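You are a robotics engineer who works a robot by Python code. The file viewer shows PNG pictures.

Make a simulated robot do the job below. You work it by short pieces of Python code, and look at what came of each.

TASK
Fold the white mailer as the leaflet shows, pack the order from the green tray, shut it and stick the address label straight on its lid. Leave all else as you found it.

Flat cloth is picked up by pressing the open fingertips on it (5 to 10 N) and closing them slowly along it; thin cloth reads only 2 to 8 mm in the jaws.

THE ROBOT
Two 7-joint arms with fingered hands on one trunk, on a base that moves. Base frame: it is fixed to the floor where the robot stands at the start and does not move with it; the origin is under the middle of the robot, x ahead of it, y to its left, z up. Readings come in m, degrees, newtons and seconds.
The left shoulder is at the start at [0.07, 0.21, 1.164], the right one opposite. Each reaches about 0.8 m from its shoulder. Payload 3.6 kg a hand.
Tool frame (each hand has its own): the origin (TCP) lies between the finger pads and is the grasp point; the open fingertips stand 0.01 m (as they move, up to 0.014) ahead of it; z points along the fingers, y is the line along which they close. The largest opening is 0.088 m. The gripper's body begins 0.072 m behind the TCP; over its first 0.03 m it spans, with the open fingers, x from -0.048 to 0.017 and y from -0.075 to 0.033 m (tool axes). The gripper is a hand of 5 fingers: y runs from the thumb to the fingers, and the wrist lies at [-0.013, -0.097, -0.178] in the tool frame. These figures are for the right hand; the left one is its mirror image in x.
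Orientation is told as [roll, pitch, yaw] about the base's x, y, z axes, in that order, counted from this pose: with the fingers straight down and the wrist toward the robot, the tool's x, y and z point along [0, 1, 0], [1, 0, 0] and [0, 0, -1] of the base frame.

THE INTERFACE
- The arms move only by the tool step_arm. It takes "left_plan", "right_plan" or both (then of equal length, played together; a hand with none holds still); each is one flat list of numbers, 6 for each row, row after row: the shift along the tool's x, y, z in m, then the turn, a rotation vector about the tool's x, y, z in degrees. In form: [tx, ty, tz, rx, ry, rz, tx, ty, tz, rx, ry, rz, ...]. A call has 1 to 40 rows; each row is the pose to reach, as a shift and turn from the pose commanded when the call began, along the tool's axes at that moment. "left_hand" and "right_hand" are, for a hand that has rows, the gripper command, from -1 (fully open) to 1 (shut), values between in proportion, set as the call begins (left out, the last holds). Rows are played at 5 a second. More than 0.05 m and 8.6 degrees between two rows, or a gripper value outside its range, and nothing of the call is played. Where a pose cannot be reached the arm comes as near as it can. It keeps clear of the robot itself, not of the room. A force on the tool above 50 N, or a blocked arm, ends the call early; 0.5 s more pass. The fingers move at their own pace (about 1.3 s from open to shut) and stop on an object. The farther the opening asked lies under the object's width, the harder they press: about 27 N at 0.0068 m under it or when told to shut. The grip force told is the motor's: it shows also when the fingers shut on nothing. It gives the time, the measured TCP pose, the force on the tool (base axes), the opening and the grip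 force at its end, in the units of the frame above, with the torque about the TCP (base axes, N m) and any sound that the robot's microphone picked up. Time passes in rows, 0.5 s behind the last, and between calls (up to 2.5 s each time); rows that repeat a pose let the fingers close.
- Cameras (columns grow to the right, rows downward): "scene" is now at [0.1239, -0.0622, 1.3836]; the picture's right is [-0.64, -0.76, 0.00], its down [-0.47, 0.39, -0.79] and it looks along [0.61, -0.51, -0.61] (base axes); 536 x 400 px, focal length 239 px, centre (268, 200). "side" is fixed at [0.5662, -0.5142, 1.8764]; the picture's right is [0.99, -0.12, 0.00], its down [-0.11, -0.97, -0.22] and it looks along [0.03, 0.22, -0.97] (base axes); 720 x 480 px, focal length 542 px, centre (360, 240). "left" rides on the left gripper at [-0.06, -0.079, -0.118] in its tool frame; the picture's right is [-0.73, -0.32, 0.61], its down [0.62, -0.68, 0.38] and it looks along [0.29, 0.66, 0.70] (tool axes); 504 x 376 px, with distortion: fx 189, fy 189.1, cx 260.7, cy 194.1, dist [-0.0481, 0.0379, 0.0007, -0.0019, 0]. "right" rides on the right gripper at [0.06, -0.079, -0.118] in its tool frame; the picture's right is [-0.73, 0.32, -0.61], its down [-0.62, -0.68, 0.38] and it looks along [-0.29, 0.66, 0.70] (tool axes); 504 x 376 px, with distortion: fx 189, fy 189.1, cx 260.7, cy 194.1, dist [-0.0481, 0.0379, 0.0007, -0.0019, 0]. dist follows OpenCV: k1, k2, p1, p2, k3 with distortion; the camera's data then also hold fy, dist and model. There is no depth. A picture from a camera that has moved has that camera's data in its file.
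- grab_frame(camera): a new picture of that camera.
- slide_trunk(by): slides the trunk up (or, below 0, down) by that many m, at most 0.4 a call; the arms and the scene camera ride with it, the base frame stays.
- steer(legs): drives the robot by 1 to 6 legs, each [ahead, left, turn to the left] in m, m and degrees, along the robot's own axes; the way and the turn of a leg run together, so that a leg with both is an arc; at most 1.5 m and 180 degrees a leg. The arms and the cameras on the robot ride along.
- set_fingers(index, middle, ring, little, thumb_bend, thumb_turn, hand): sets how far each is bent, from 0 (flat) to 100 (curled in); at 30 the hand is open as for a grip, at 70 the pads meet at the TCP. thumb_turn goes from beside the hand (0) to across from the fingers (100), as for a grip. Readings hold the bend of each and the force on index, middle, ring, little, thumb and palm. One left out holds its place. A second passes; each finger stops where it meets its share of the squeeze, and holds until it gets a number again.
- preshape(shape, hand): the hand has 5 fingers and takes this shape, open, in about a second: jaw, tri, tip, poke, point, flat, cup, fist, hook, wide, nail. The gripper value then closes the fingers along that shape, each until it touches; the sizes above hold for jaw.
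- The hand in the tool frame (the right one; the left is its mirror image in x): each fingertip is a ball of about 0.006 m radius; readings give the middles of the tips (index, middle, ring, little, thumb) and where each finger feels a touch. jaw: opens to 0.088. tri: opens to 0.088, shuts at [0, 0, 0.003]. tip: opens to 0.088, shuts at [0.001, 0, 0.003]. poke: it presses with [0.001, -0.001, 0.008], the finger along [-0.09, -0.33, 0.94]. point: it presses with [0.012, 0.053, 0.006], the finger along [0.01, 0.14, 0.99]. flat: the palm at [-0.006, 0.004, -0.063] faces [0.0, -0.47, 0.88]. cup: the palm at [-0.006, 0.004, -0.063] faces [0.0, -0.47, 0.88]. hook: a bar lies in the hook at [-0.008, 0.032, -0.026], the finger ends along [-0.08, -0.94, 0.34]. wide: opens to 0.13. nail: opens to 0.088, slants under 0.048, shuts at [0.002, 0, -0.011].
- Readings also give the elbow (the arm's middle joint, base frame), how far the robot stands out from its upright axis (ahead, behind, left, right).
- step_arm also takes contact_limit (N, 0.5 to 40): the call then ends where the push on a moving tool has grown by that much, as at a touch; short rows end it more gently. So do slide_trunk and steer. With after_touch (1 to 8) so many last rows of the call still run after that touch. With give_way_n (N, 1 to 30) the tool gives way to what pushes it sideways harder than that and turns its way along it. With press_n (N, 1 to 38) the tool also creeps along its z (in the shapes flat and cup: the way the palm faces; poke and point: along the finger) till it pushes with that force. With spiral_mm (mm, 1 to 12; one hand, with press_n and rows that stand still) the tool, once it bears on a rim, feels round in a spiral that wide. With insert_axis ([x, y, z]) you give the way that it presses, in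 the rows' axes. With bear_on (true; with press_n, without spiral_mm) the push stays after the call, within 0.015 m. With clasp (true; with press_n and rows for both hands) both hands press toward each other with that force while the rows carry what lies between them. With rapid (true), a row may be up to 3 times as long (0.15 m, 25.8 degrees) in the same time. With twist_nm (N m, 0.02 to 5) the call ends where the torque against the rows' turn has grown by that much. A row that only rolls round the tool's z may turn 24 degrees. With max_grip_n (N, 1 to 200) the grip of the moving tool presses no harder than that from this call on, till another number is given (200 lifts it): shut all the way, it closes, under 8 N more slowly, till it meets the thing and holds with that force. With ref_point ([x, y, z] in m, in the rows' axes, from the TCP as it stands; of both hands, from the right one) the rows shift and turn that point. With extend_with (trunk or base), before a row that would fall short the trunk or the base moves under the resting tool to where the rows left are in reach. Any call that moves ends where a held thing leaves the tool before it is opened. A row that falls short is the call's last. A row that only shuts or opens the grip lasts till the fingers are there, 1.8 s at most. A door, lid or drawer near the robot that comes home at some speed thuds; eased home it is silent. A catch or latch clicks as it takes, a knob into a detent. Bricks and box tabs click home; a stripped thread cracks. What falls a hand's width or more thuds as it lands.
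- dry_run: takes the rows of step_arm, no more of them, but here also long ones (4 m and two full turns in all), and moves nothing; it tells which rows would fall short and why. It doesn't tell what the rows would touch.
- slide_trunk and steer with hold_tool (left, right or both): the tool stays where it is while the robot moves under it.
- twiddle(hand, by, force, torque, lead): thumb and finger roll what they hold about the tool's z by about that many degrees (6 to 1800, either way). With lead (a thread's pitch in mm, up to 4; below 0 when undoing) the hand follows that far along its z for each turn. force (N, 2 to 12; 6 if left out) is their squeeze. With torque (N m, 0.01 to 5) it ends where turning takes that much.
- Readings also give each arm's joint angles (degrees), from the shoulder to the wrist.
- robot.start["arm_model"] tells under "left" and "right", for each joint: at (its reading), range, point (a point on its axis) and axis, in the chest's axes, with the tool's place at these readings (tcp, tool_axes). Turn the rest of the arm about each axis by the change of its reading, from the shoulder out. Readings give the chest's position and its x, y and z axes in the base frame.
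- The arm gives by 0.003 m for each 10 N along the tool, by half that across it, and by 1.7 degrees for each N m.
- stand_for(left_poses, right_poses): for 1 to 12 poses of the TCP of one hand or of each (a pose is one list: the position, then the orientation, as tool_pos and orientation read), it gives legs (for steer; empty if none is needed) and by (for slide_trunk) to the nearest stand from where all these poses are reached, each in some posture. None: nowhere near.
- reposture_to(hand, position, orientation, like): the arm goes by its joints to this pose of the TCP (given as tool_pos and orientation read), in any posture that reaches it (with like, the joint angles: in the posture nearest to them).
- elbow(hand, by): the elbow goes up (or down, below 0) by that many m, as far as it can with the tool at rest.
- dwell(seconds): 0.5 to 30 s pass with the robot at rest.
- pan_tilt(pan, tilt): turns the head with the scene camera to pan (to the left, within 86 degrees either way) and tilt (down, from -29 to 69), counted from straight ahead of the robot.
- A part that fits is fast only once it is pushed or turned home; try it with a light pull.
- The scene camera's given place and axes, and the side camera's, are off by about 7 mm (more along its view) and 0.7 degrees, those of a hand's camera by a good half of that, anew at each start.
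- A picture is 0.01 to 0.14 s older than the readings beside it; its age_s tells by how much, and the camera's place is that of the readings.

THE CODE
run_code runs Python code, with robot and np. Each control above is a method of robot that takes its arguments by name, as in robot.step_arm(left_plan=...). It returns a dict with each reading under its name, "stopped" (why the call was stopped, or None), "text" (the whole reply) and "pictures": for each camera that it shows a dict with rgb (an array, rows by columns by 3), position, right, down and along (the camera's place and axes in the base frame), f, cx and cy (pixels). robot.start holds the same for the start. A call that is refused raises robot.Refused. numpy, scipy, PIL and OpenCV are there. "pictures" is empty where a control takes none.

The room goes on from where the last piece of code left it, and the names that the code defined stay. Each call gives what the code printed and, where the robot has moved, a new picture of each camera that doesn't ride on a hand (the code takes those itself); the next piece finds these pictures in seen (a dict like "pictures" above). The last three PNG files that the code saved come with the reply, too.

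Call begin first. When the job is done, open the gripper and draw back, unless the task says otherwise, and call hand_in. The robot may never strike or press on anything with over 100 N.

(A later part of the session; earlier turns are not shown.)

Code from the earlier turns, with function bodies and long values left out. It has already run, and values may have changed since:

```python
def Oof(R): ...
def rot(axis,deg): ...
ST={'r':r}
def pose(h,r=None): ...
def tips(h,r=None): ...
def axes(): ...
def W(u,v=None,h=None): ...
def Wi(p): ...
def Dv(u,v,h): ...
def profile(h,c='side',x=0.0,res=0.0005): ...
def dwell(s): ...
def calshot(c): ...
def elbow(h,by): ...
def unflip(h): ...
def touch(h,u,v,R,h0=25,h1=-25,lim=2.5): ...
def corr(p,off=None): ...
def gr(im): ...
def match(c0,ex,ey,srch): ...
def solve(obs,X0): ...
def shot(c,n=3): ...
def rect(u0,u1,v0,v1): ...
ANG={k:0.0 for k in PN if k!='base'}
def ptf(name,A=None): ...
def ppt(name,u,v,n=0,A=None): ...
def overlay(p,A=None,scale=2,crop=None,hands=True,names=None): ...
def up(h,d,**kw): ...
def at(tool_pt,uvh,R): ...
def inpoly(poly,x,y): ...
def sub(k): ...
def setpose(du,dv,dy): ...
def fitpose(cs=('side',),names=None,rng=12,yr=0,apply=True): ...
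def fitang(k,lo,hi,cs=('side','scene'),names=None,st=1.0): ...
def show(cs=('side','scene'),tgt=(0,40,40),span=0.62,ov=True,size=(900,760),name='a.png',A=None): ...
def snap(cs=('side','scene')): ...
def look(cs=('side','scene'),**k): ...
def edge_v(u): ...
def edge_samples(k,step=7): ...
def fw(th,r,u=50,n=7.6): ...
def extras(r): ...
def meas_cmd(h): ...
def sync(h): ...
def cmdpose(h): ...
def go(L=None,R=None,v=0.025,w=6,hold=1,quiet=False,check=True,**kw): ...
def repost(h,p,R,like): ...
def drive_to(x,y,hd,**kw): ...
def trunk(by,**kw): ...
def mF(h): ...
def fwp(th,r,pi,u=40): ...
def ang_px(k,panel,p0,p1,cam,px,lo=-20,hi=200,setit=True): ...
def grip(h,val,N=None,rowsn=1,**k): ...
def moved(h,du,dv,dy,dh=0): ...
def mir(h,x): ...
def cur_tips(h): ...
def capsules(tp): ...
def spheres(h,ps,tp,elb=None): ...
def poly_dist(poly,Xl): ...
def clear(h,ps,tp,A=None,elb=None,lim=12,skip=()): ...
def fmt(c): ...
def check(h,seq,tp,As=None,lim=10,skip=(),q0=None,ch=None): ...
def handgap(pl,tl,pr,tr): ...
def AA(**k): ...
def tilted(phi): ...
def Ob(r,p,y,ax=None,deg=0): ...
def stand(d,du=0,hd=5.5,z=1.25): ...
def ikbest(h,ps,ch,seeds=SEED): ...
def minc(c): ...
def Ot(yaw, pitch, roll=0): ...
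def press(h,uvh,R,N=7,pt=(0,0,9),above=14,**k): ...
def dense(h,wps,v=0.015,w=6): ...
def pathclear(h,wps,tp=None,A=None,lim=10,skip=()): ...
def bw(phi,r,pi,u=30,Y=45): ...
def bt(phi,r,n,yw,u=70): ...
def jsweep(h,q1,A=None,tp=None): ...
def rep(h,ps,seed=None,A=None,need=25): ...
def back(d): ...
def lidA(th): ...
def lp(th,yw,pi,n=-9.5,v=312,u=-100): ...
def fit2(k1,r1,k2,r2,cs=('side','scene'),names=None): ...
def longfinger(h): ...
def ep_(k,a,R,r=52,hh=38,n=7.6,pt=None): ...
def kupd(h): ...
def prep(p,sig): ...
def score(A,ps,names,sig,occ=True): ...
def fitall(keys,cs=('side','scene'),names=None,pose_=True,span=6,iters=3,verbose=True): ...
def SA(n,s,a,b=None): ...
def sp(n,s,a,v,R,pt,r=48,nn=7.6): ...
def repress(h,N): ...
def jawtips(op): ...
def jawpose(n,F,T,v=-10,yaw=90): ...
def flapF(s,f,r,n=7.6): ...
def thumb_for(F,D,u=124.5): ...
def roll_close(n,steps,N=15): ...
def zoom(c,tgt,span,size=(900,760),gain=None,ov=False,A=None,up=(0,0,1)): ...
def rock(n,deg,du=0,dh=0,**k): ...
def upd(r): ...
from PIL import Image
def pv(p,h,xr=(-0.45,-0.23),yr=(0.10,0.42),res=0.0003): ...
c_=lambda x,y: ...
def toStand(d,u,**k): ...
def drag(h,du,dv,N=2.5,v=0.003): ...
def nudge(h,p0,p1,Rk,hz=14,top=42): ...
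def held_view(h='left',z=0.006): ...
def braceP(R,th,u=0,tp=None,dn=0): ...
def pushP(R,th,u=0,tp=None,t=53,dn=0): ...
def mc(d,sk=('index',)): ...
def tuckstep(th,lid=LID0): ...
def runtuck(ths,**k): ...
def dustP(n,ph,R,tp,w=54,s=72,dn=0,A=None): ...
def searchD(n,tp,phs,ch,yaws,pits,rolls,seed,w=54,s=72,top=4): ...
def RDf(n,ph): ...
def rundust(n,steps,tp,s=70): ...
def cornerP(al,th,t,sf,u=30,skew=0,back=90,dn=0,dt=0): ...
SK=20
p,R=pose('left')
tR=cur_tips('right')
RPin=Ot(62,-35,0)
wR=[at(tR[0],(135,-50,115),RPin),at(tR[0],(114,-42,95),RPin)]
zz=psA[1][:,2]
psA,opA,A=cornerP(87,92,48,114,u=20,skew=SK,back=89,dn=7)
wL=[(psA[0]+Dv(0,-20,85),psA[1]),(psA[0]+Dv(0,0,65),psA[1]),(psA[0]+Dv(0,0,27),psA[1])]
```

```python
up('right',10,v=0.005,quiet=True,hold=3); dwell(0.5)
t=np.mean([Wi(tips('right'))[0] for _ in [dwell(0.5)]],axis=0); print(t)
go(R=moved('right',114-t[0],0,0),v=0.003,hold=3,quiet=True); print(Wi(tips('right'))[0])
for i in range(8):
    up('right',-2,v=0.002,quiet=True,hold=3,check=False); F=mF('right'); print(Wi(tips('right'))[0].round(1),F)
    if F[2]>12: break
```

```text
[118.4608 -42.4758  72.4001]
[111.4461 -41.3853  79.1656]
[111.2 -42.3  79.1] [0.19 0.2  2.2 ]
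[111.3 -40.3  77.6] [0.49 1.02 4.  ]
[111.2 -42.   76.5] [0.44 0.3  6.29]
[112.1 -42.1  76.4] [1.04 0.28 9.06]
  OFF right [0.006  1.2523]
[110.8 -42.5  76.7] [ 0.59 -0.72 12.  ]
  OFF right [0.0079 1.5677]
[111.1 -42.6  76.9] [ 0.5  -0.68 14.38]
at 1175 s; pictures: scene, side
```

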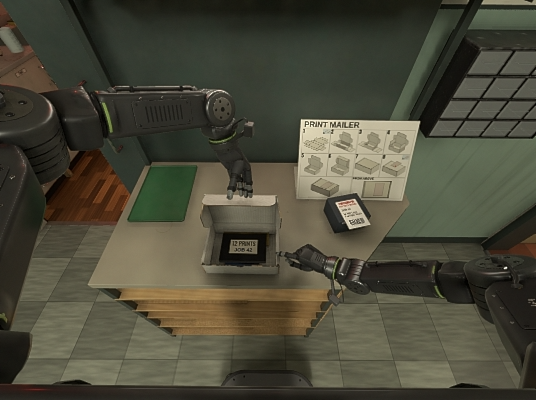

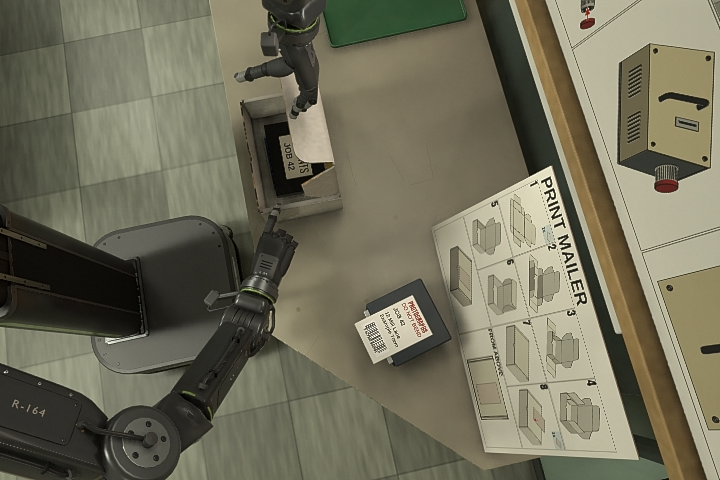

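```python
up('right',14,v=0.005,quiet=True,hold=3); print(Wi(tips('right'))[0],mF('right'))
go(R=moved('right',3,-3,0),v=0.003,hold=3,quiet=True); print(Wi(tips('right'))[0])
for i in range(8):
    up('right',-2,v=0.002,quiet=True,hold=3,check=False); F=mF('right'); print(Wi(tips('right'))[0].round(1),F)
    if F[2]>12.5: break
go(L=wL,v=0.015,hold=3,left_hand=1-opA/44,max_grip_n=15)
snap(('side','scene','right','left')); show(('side','scene','left','right'),tgt=(40,20,130),span=0.42,size=(800,600)); print(Wi(tips('left')).round(0))
```

```text
[119.0388 -43.4801  74.2251] [-0.73  0.69  7.79]
[114.4982 -44.7325  79.0867]
[116.2 -46.2  77.6] [0.17 0.27 0.05]
[114.9 -44.7  76.6] [ 0.39 -0.45  1.04]
[114.3 -45.3  77.3] [ 0.78 -0.42  2.58]
[115.6 -45.3  75. ] [ 0.83 -0.52  5.27]
[116.2 -44.6  74.4] [ 1.56 -0.52  7.92]
  OFF right [0.0051 1.2442]
[115.4 -45.7  76.1] [ 3.12 -0.74 11.04]
  OFF right [0.0061 1.4482]
[115.9 -45.5  75.1] [ 3.15 -0.81 13.33]
 L uvh[ 35.3  54.3 228.6] o[-10.1  26.  -22.3] F[0.3 0.4 0.1] w66.5 g0.1 ff[0.0, 0.1, 0.0, 0.0, 0.0, 0.0] q[92, 19, -116, 72, 103, -53, 32]
[[ 53.  84. 210.]
 [ 41.  89. 208.]
 [ 27.  95. 207.]
 [ 15. 104. 215.]
 [ 22.  19. 244.]]
at 1190 s; pictures: scene, side, a.png
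```

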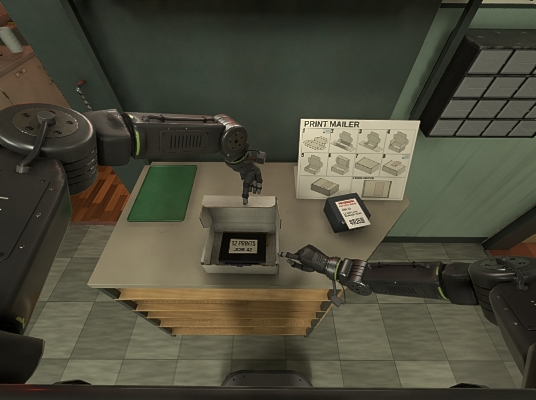

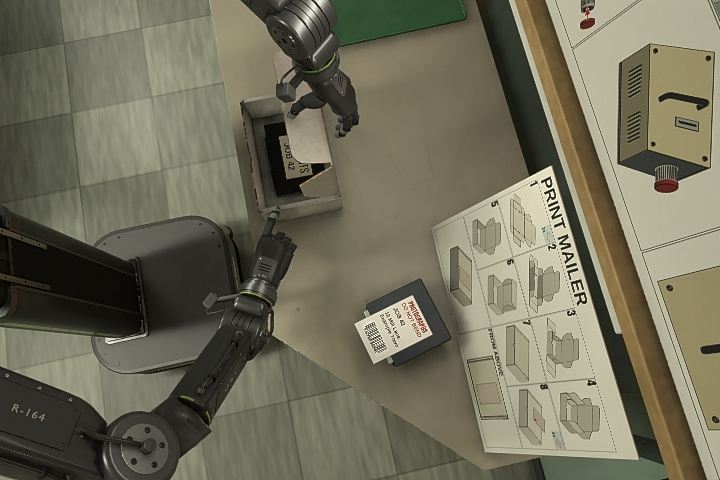

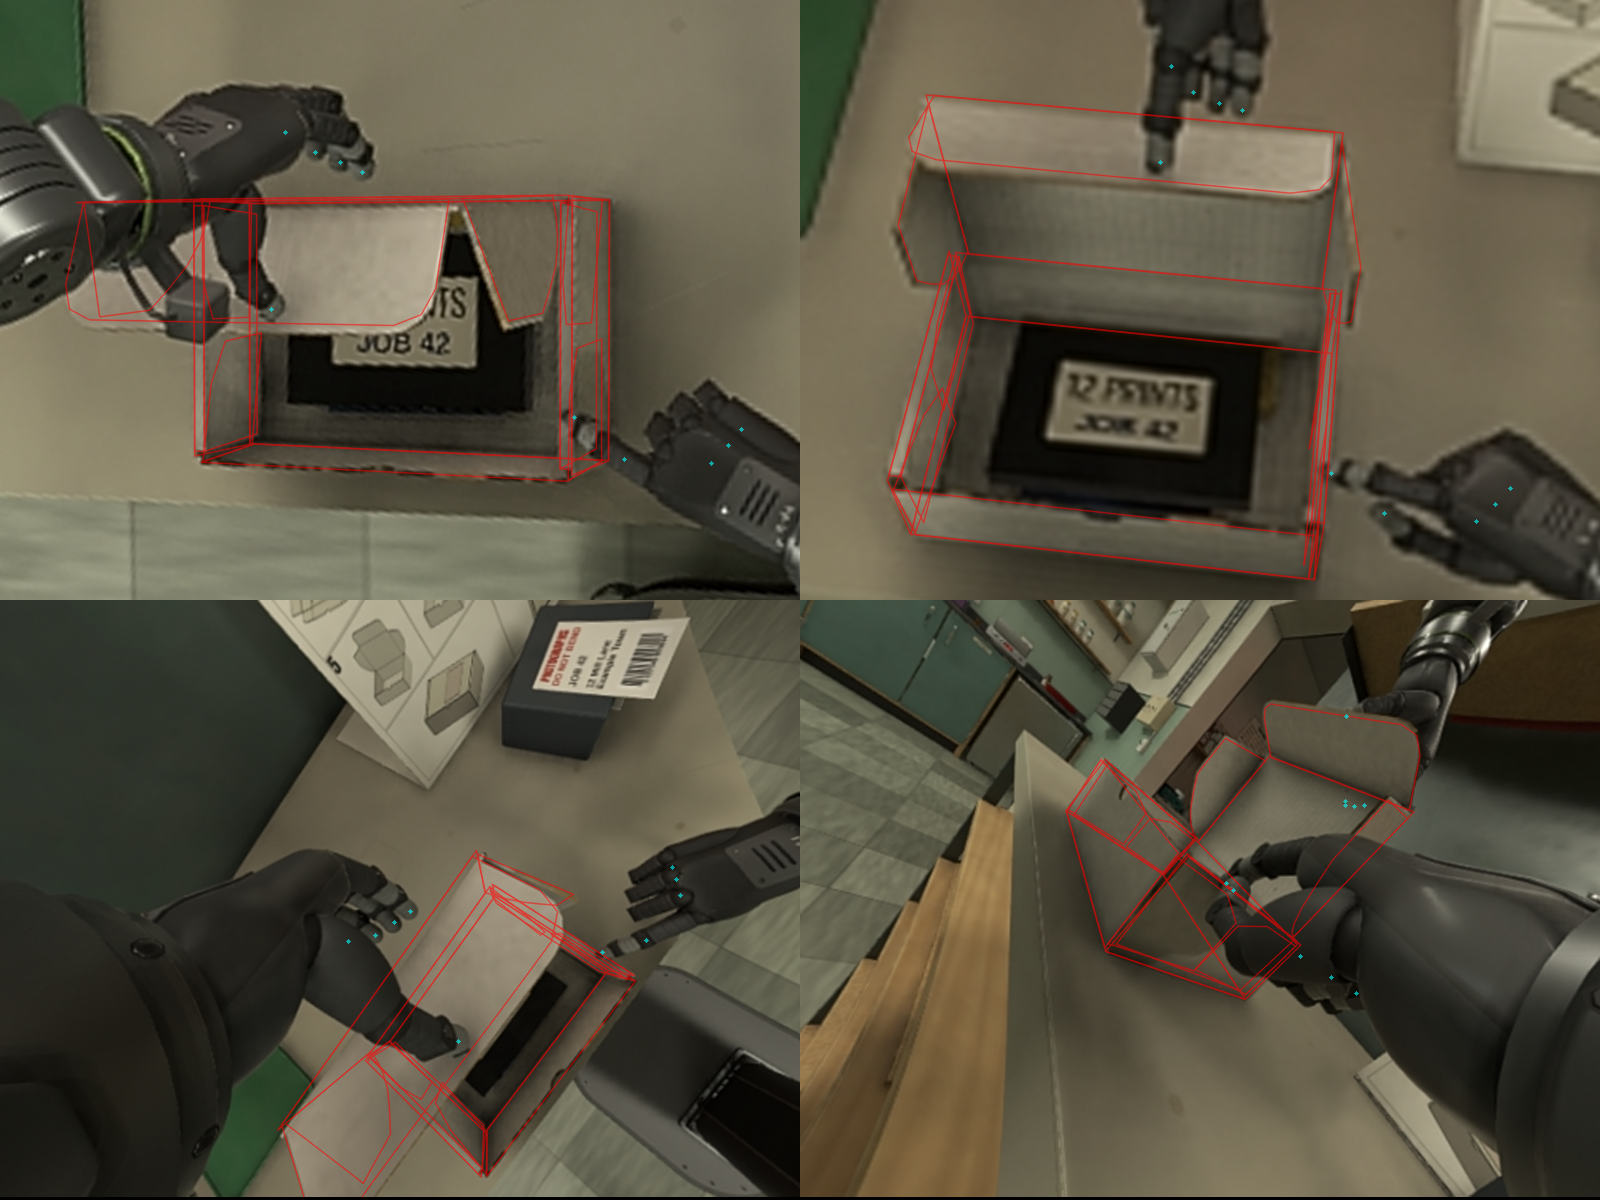

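```python
def rep_(tag=''):
    r=ST['r']; print(tag,'w%.0f'%(r['left_gripper_width']*1000),r['left_finger forces'][:5],mF('left'),Wi(tips('left'))[[0,4]].round(0).tolist(),'pin',mF('right'),Wi(tips('right'))[0].round(0))
def arc(steps,sf=113,**k):
    S=[cornerP(al,th,t,sf,u=20,skew=SK,back=k.get('back',90)) for al,th,t in steps]
    go(L=[s[0] for s in S],left_hand=1-S[-1][1]/44,v=0.004,w=3,hold=3,quiet=True); rep_('%s op%.0f'%(steps[-1],S[-1][1]))
go(L=[psA],v=0.003,hold=3,quiet=True); rep_()
arc([(84,94,48)]); arc([(78,95,48)]); arc([(72,95,48)])
def fitlid(al,th,span=5,keys=('lid','tuck','dustR','dustL'),**k):
    snap(('side','scene','right','left')); ANG.update(back=90,lid=90-al,tuck=th,**k); fitall(list(keys),span=span,cs=('side','scene','right'),pose_=False)
fitlid(72,95,dustR=80); show(('side','scene','left','right'),tgt=(40,20,110),span=0.40,size=(800,600))
```

```text
w65 [0.0, 0.0, 0.0, 0.0, 3.0] [ 0.64 -0.92  2.72] [[50.0, 85.0, 183.0], [19.0, 21.0, 218.0]] pin [ 3.85  0.95 13.29] [119. -45.  73.]
(84, 94, 48) op61 w62 [0.0, 0.0, 0.1, 0.0, 2.5] [ 0.01 -0.42  2.48] [[50.0, 73.0, 181.0], [21.0, 11.0, 213.0]] pin [ 5.41 -0.19 13.54] [117. -45.  73.]
(78, 95, 48) op60 w60 [0.1, 0.0, 0.0, 0.0, 2.2] [ 0.   -0.4   2.72] [[50.0, 60.0, 181.0], [20.0, -2.0, 204.0]] pin [ 5.35 -0.16 13.65] [117. -45.  73.]
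(72, 95, 48) op60 w60 [0.0, 0.1, 0.1, 0.0, 2.5] [ 0.23 -0.05  2.53] [[49.0, 48.0, 179.0], [19.0, -17.0, 196.0]] pin [ 5.02  0.5  13.03] [118. -43.  73.]
fit {'lid': 18.0, 'tuck': 93.4, 'dustR': 76.2, 'dustL': 85.6} 259
at 1198 s; pictures: scene, side, a.png
```

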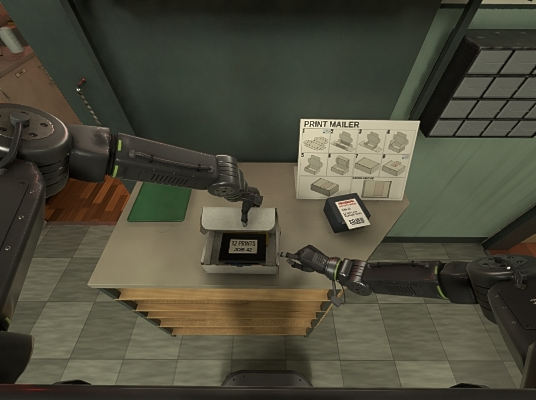

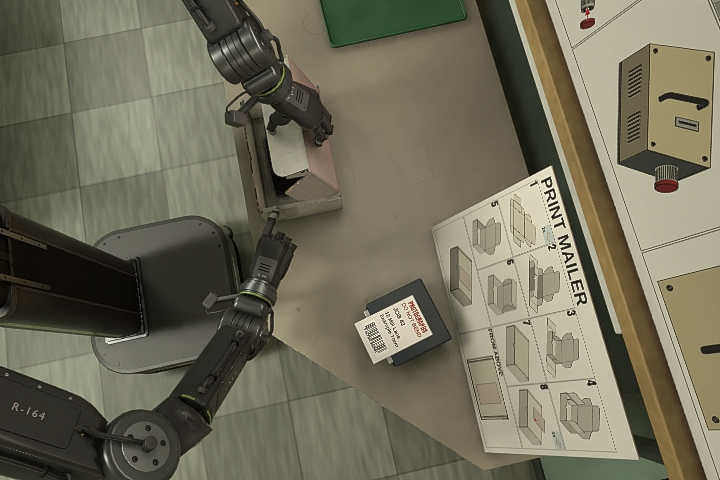

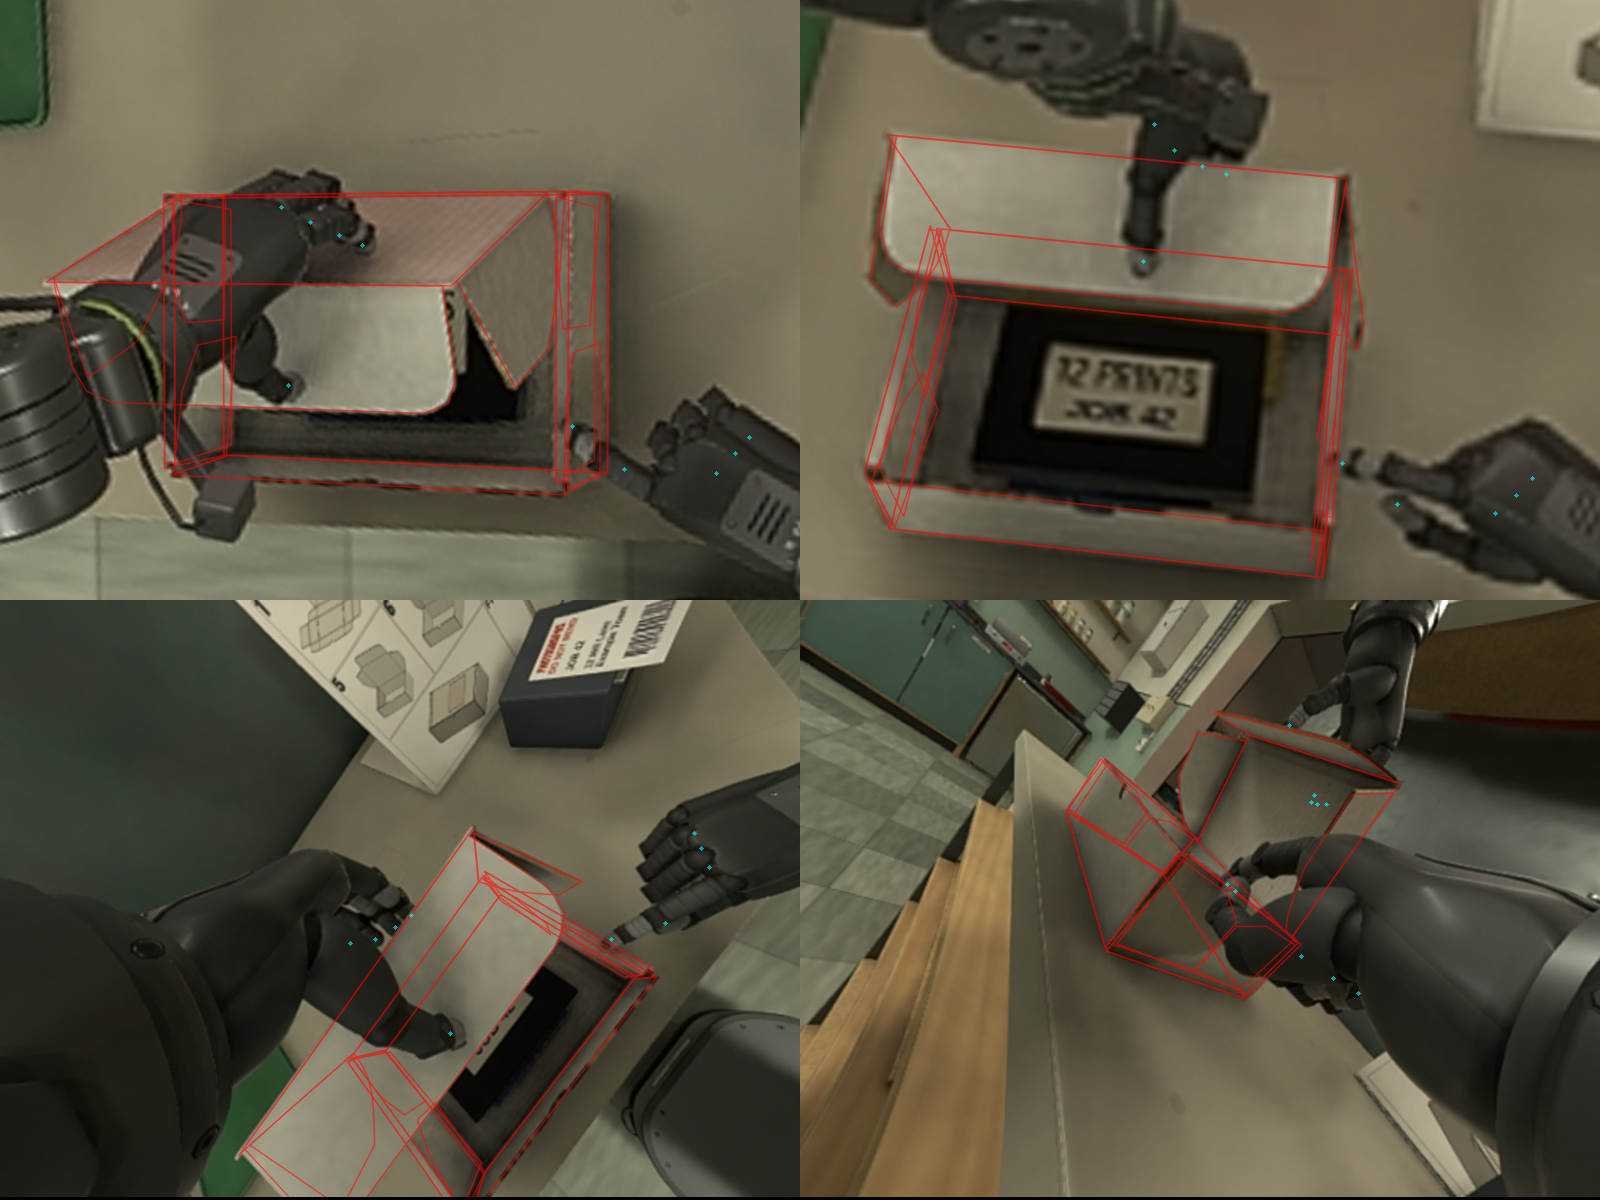

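```python
for al in (67,62,57):
    arc([(al,96,48)])
    if np.linalg.norm(mF('left'))>6.5: break
fitlid(al,95,dustR=82); show(('side','scene','left','right'),tgt=(40,20,90),span=0.36,size=(800,600))
```

```text
(67, 96, 48) op60 w58 [2.6, 0.0, 0.1, 0.0, 1.9] [0.12 1.04 3.38] [[47.0, 37.0, 175.0], [20.0, -27.0, 186.0]] pin [ 5.79  0.79 13.52] [118. -44.  72.]
(62, 96, 48) op60 w59 [3.7, 0.8, 0.0, 0.0, 2.3] [0.31 3.37 4.34] [[50.0, 31.0, 174.0], [19.0, -39.0, 178.0]] pin [ 5.33  0.54 13.35] [117. -44.  72.]
  OFF left [0.0061 0.6608]
(57, 96, 48) op60 w59 [7.2, 2.9, 0.4, 0.0, 1.8] [-3.39  7.88  8.77] [[47.0, 29.0, 173.0], [18.0, -43.0, 171.0]] pin [ 6.43 -0.63 13.04] [117. -44.  71.]
fit {'lid': 27.1, 'tuck': 96.2, 'dustR': 79.5, 'dustL': 80.3} 164
at 1203 s; pictures: scene, side, a.png
```

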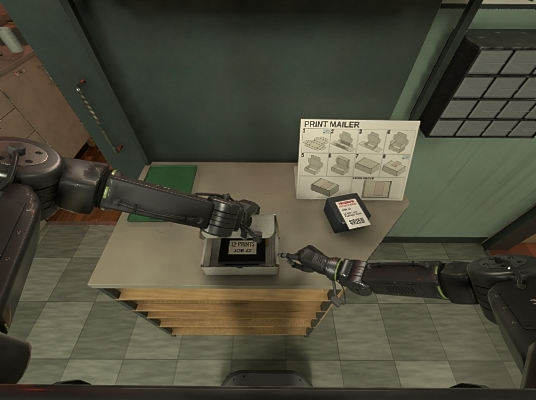

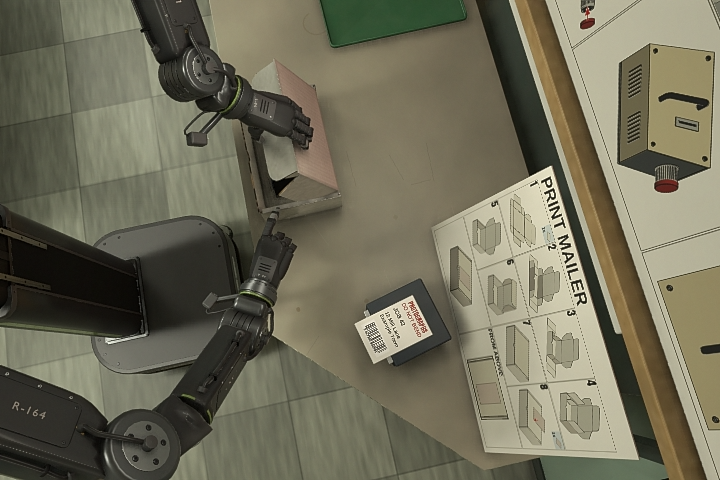

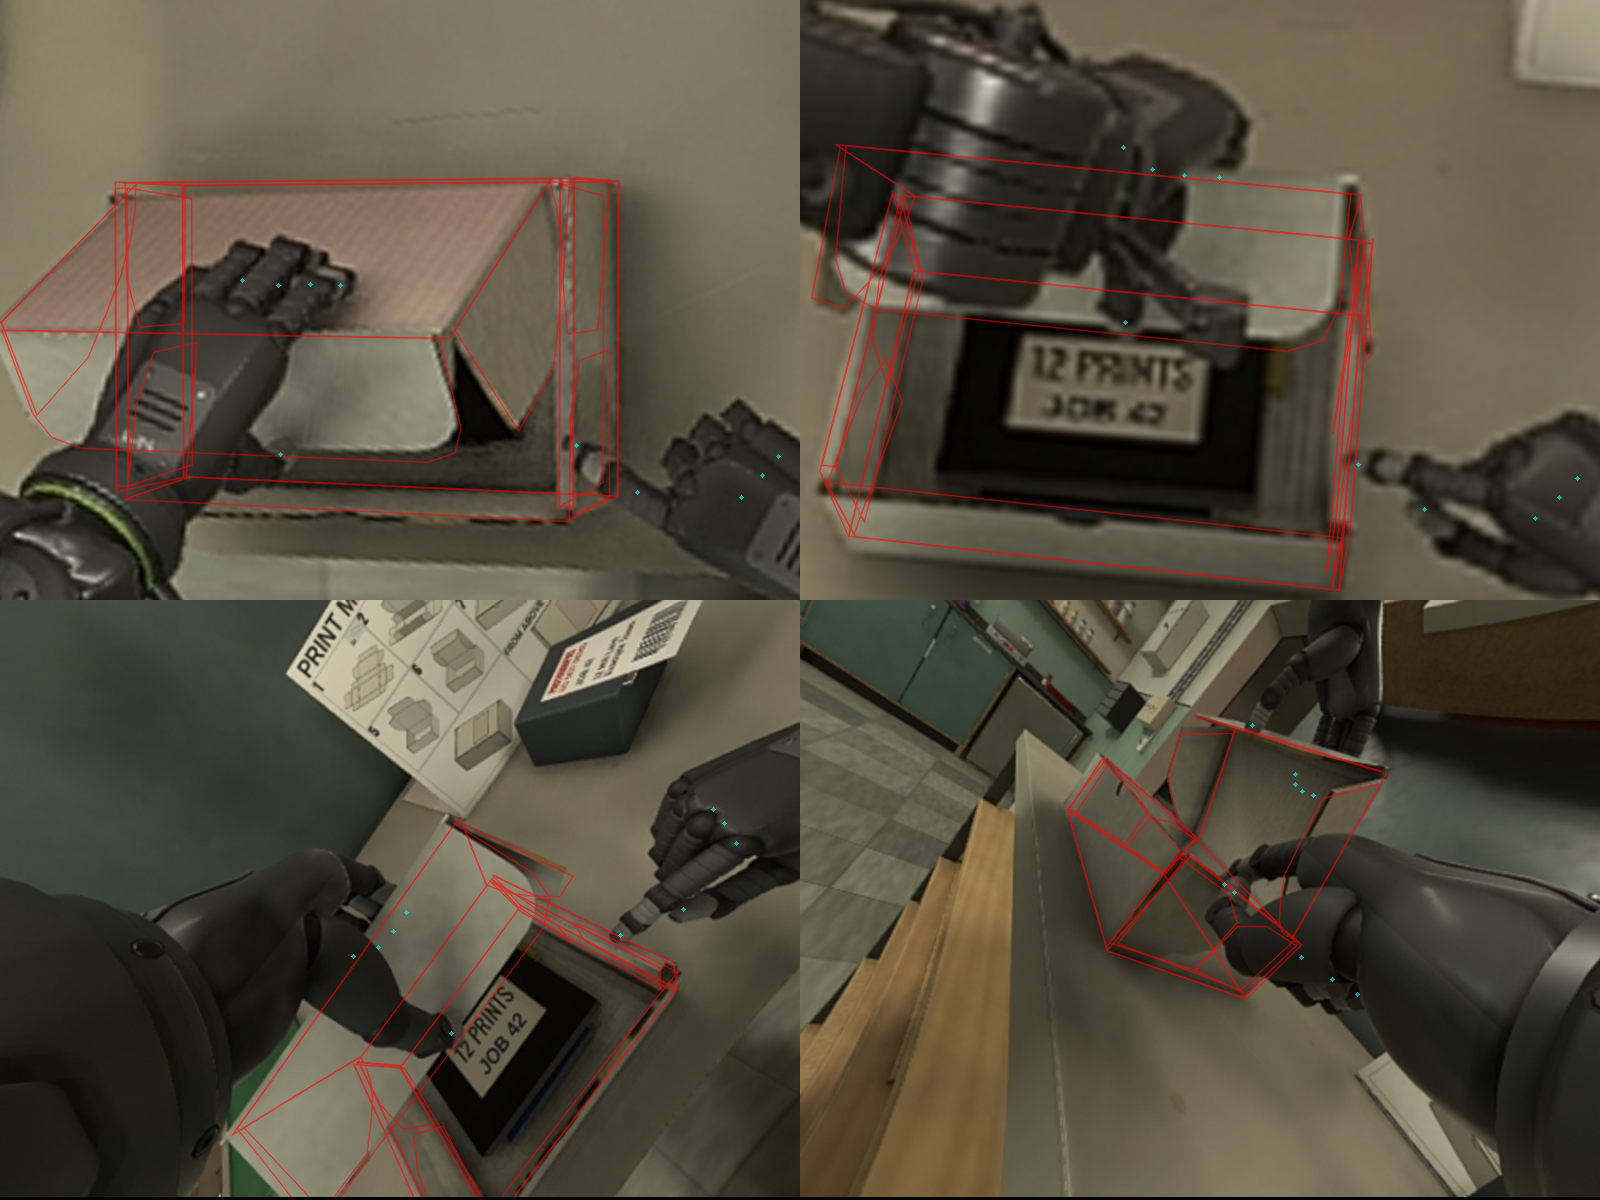

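```python
arc([(62,95,48),(68,94,48)])
snap(('side','scene','right','left')); ANG.update(back=90,lid=22,tuck=93,dustR=78,dustL=86)
fitall(['lid','tuck','dustR','dustL'],span=6,cs=('side','scene','right'))
show(('side','scene','left','right'),tgt=(40,20,90),span=0.36,size=(800,600))
Image.fromarray(np.hstack([zoom('side',(105,40,90),130,up=axes()[:,1]),zoom('scene',(105,40,90),150)])).save('b.png')
```

```text
(68, 94, 48) op61 w57 [2.2, 0.1, 0.0, 0.1, 2.5] [-0.19 -0.04  1.14] [[48.0, 40.0, 178.0], [21.0, -24.0, 190.0]] pin [ 4.36 -0.33 12.02] [116. -46.  71.]
fit {'lid': 18.6, 'tuck': 99.0, 'dustR': 74.6, 'dustL': 86.4, '_u': -3.8, '_v': -3.8, '_y': 1.2} 251
at 1205 s; pictures: scene, side, a.png, b.png
```

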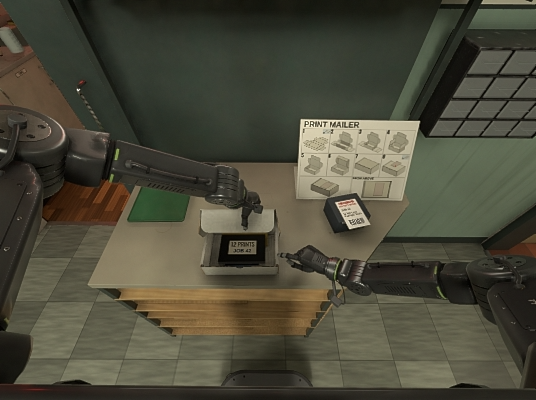

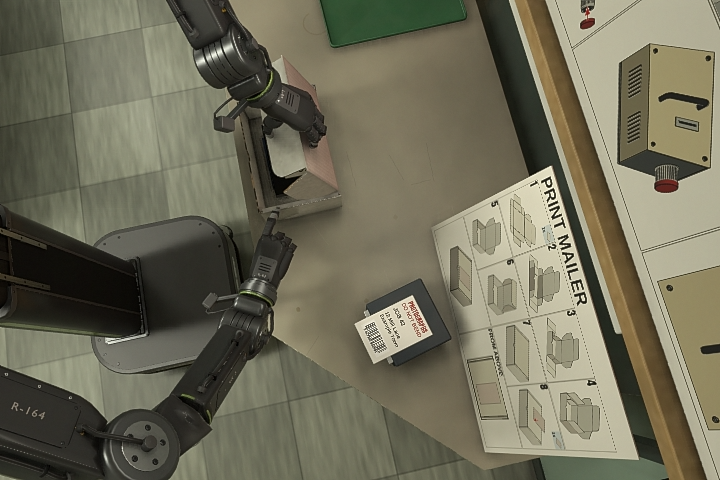

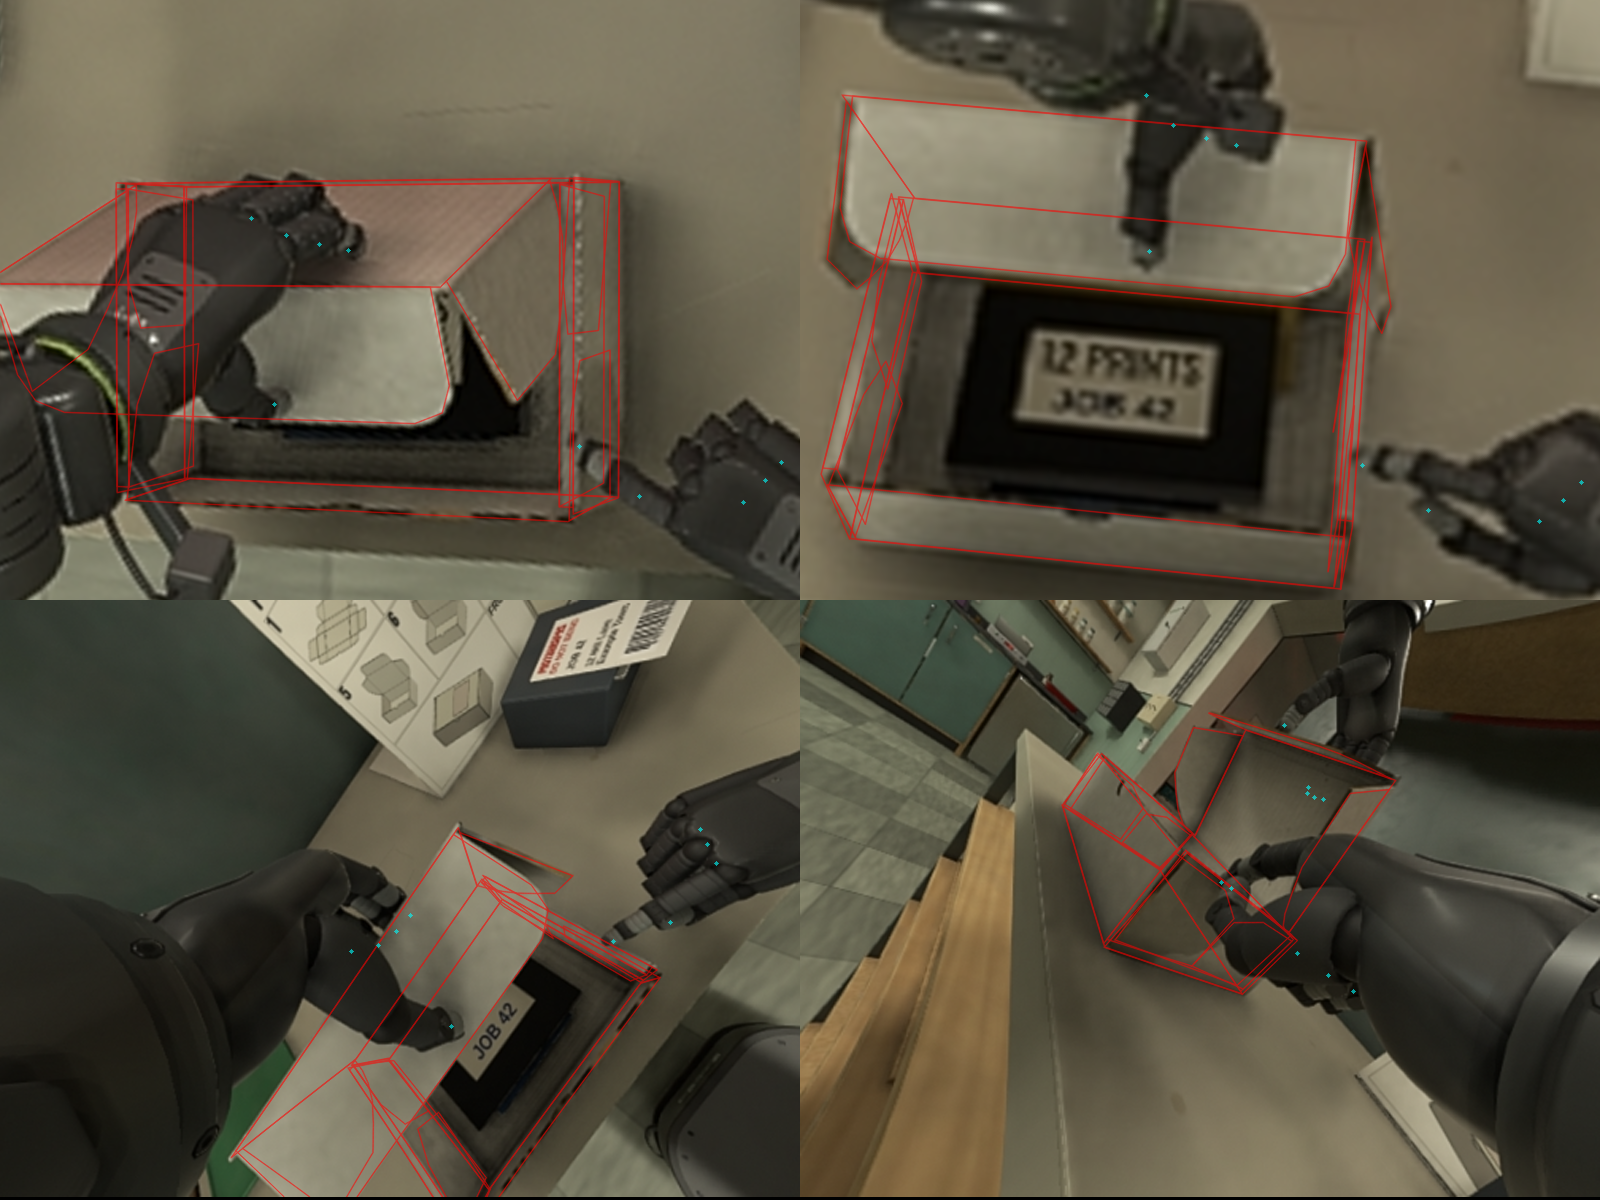

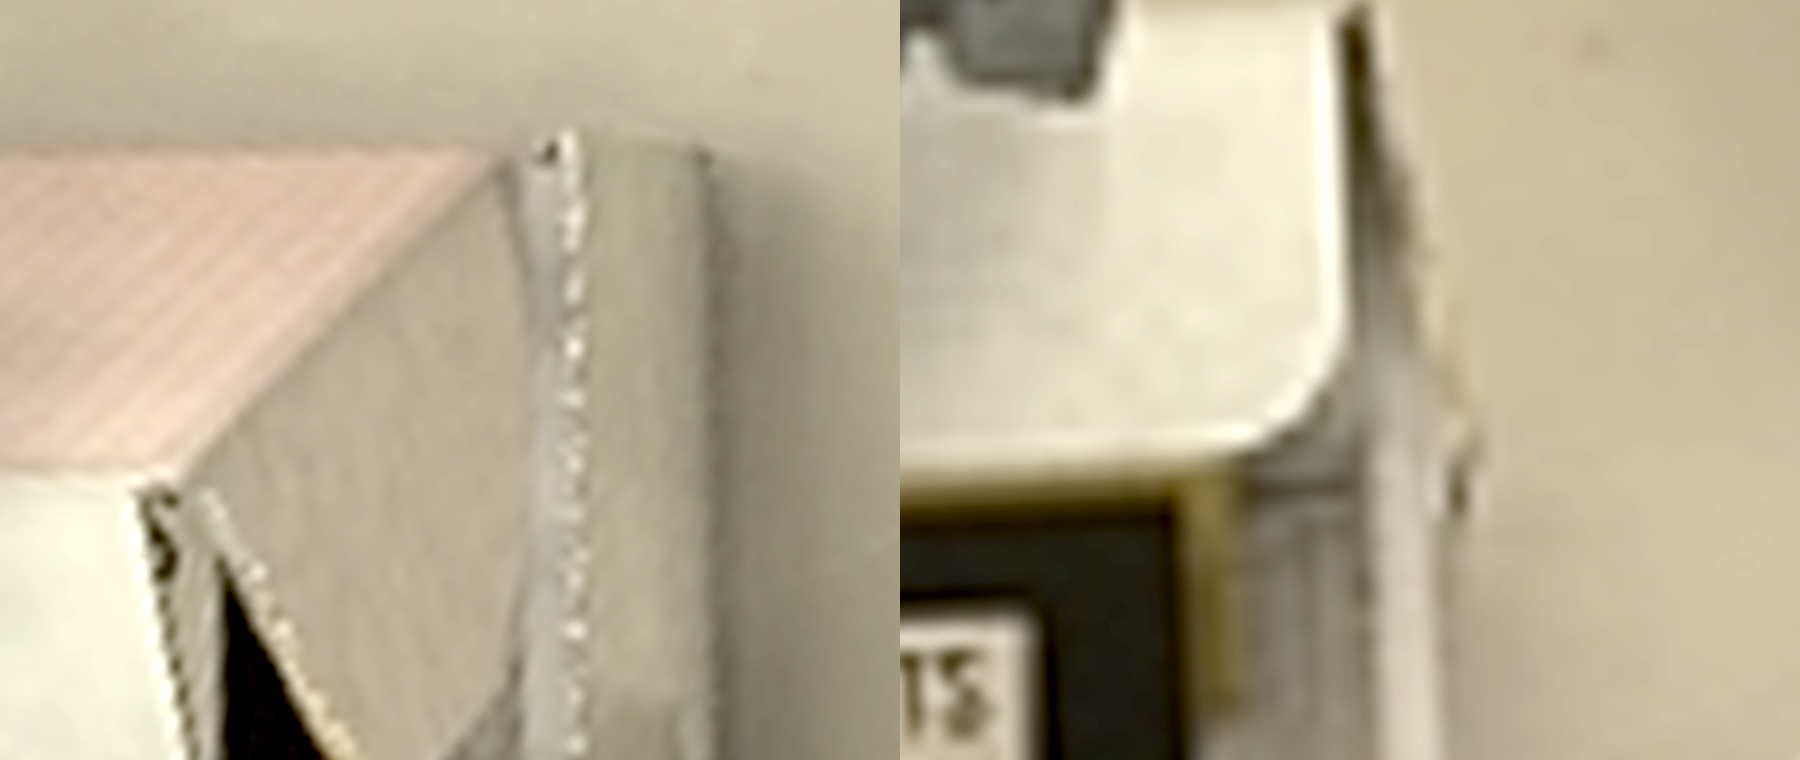

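```python
p,R=cmdpose('right'); go(R=[(p+Dv(2,0,8),R),(p+Dv(12,0,26),R)],v=0.006,hold=3,quiet=True); rep_('lifted')
sync('right'); tR=cur_tips('right')
snap(('side','scene','right')); fitall(['lid','tuck','dustR'],span=3,cs=('side','scene','right'))
RPin=Ot(62,-35,0)
def guideP(al,ph,dn=0): return dustP('R',ph,RPin,tR,w=46,s=95,dn=dn,A=AA(lid=90-al,back=90))
al0=90-ANG['lid']
wR=[guideP(al0,75,18),guideP(al0,75,4)]
pathclear('right',wR,lim=15)
for al in (al0,55,42): print(handgap(cornerP(al,97,48,113,u=20,skew=SK)[0],jawtips(59),guideP(al,94),tR),fmt(clear('right',guideP(al,94),tR,AA(lid=90-al,dustR=94),lim=15)))
go(R=wR,v=0.012,hold=3,quiet=True)
go(R=[guideP(al0,85),guideP(al0,94)],v=0.003,hold=3,quiet=True); rep_('guide'); print(ST['r']['right_finger forces'])
snap(('side','scene','right','left')); ANG['dustR']=92; fitall(['lid','tuck','dustR'],span=4,cs=('side','scene','right'))
show(('side','scene','left','right'),tgt=(40,20,90),span=0.36,size=(800,600))
```

```text
lifted w56 [1.0, 0.0, 0.1, 0.0, 1.8] [0.7  0.18 1.84] [[52.0, 42.0, 177.0], [24.0, -22.0, 189.0]] pin [ 0.05 -0.16  0.01] [129. -43.  93.]
fit {'lid': 18.6, 'tuck': 97.3, 'dustR': 74.2, '_u': 0.0, '_v': -0.8, '_y': 0.2} 243
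 path right index-dustR:3
(69, 'index', 'index') index-dustR:-0
(69, 'index', 'index') index-dustR:-0
(69, 'index', 'index') index-dustR:-0
guide w58 [1.1, 0.0, 0.1, 0.0, 1.8] [ 0.4  -0.28  2.23] [[53.0, 44.0, 177.0], [24.0, -20.0, 189.0]] pin [ 0.99  0.09 -0.21] [109.  -1. 145.]
[0.8, 0.0, 0.0, 0.0, 0.0, 0.0]
fit {'lid': 18.6, 'tuck': 97.5, 'dustR': 92.2, '_u': 1.2, '_v': 0.2, '_y': -0.1} 284
at 1212 s; pictures: scene, side, a.png
```

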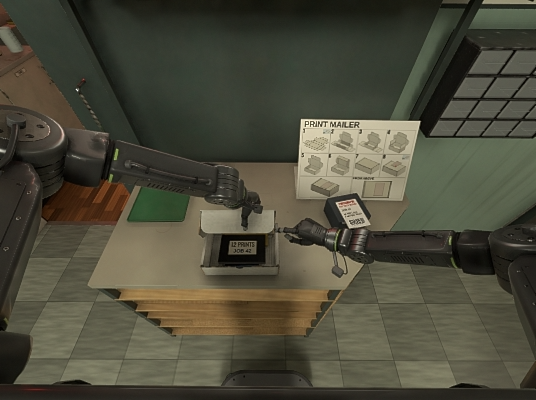

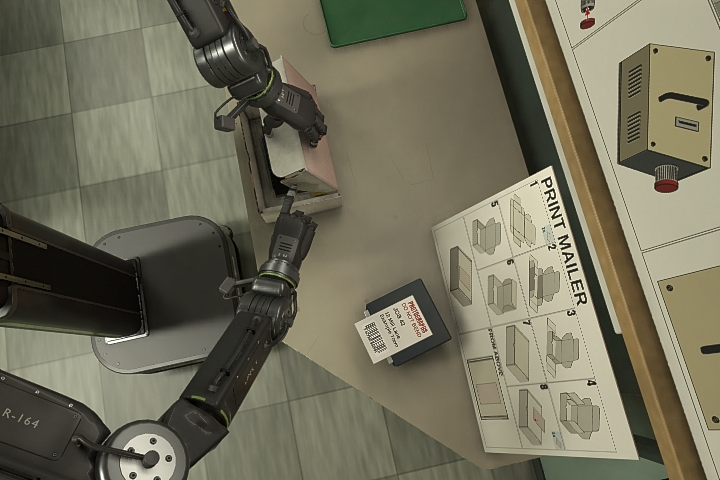

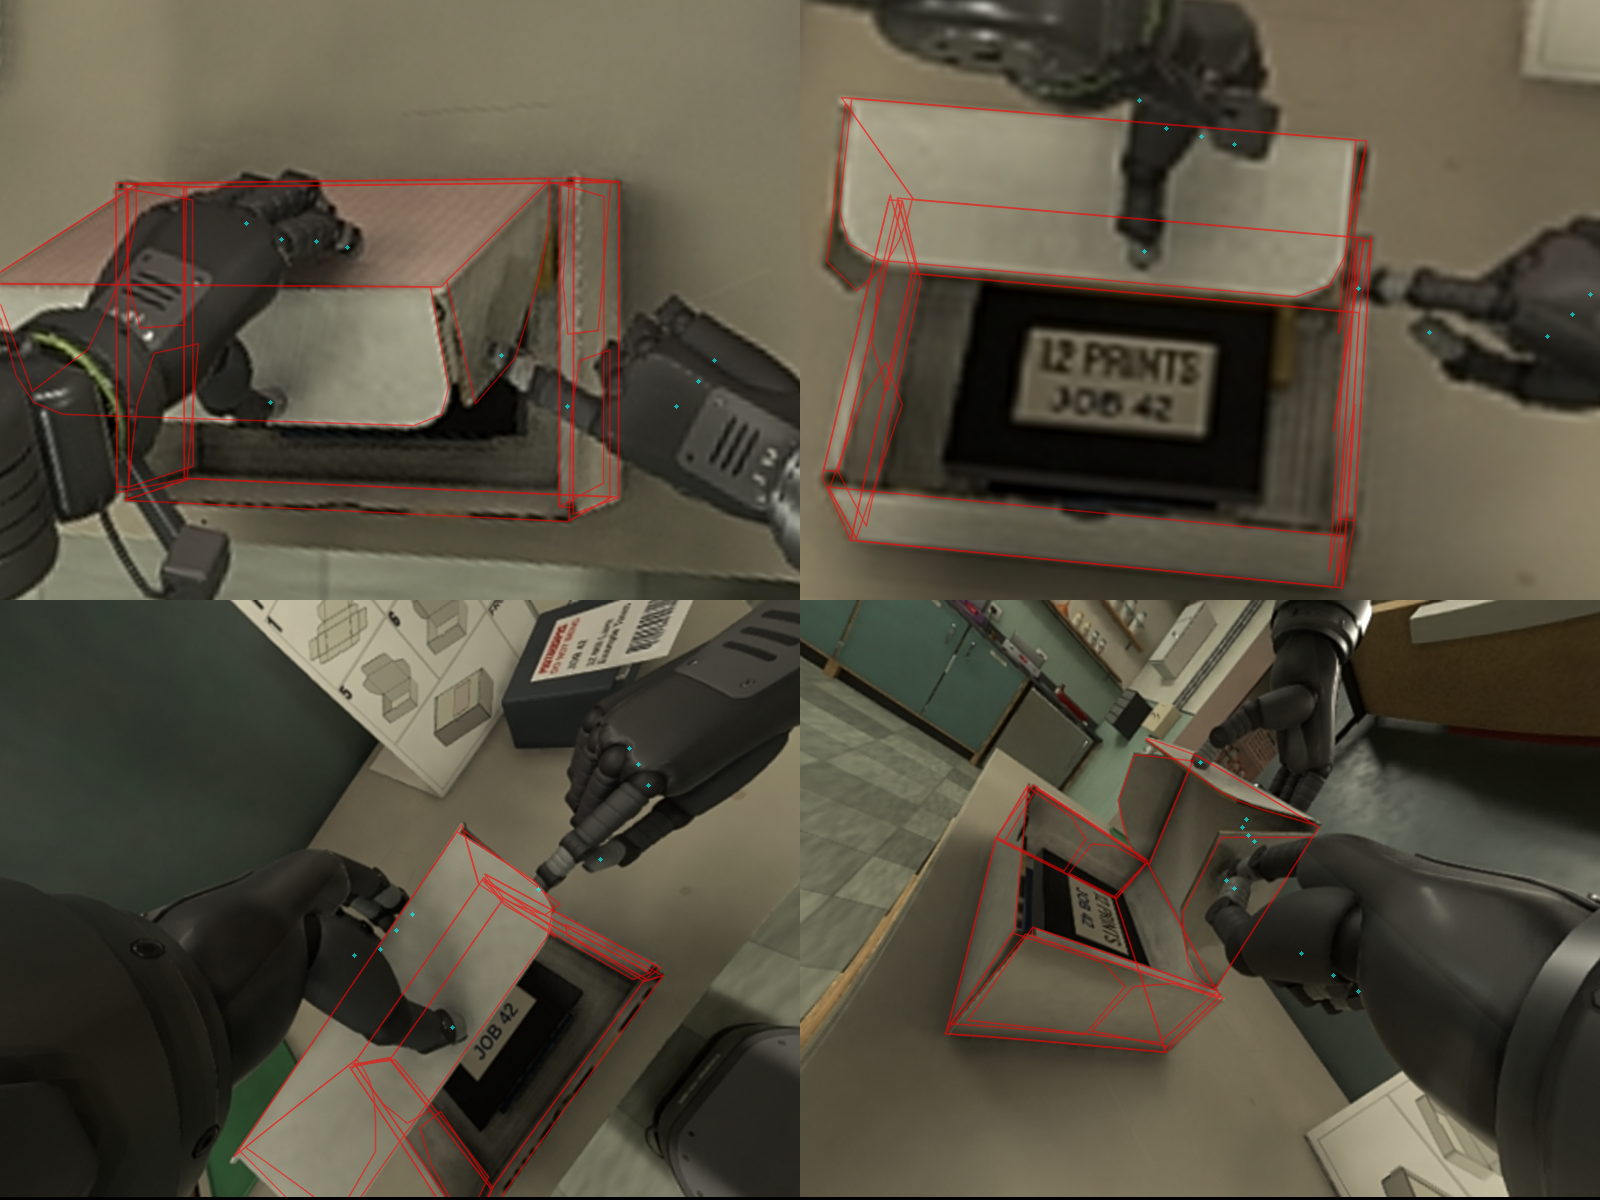

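```python
def hinge(h,deg,turn=True,ds=0):
    p,R=cmdpose(h); c=W(ppt('lid',0,143,0,AA(back=90))); Rr=rot(axes()[:,0],deg+1e-9)
    if turn: return (c+Rr@(p-c),Rr@R)
    T=p+R@np.array(ST['r'][h+'_fingertips'][0]); return (p+(c+Rr@(T-c)-T),R)
print(Wi(hinge('left',10)[0]),Wi(cmdpose('left')[0]))
AL=71.4
def both(d,guide=True):
    global AL
    go(L=[hinge('left',d)],R=[hinge('right',d,False)] if guide else None,v=0.003,w=2,hold=3,quiet=True); AL-=d; rep_('al %.0f'%AL)
for i in range(6):
    both(3)
    if np.linalg.norm(mF('left'))>5.5: break
snap(('side','scene','right','left')); ANG['lid']=90-AL; fitall(['lid','tuck','dustR','dustL'],span=4,cs=('side','scene','right'))
show(('side','scene','left','right'),tgt=(40,20,90),span=0.36,size=(800,600))
```

```text
[ 35.0542  -7.845  173.3104] [ 35.0542  11.4008 186.0701]
al 68 w58 [0.9, 0.0, 0.0, 0.1, 2.3] [-0.34 -0.27  2.56] [[53.0, 40.0, 175.0], [23.0, -26.0, 186.0]] pin [ 0.83 -0.2  -0.18] [108.  -6. 140.]
al 65 w58 [1.1, 0.0, 0.0, 0.0, 1.9] [ 0.21 -0.27  2.23] [[53.0, 33.0, 174.0], [22.0, -32.0, 181.0]] pin [ 0.54 -0.38  0.1 ] [110. -10. 135.]
al 62 w58 [1.6, 0.0, 0.0, 0.0, 2.3] [-0.21 -0.14  3.26] [[52.0, 28.0, 170.0], [23.0, -37.0, 174.0]] pin [ 0.7  -0.58 -0.28] [108. -13. 132.]
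al 59 w58 [1.3, 0.0, 0.0, 0.0, 1.7] [0.56 0.11 2.57] [[52.0, 23.0, 168.0], [22.0, -42.0, 169.0]] pin [ 0.93  0.16 -0.34] [108. -16. 127.]
al 56 w58 [1.5, 0.1, 0.0, 0.0, 1.7] [0.18 0.14 2.56] [[52.0, 18.0, 163.0], [22.0, -47.0, 160.0]] pin [ 0.8  -0.12  0.13] [108. -18. 121.]
al 53 w58 [1.3, 0.0, 0.0, 0.0, 2.0] [-0.2  -0.52  2.99] [[51.0, 12.0, 161.0], [21.0, -52.0, 154.0]] pin [ 0.96 -0.28 -0.54] [108. -20. 117.]
fit {'lid': 36.6, 'tuck': 98.2, 'dustR': 93.2, 'dustL': 86.4, '_u': -0.2, '_v': 0.2, '_y': -0.3} 242
at 1222 s; pictures: scene, side, a.png
```

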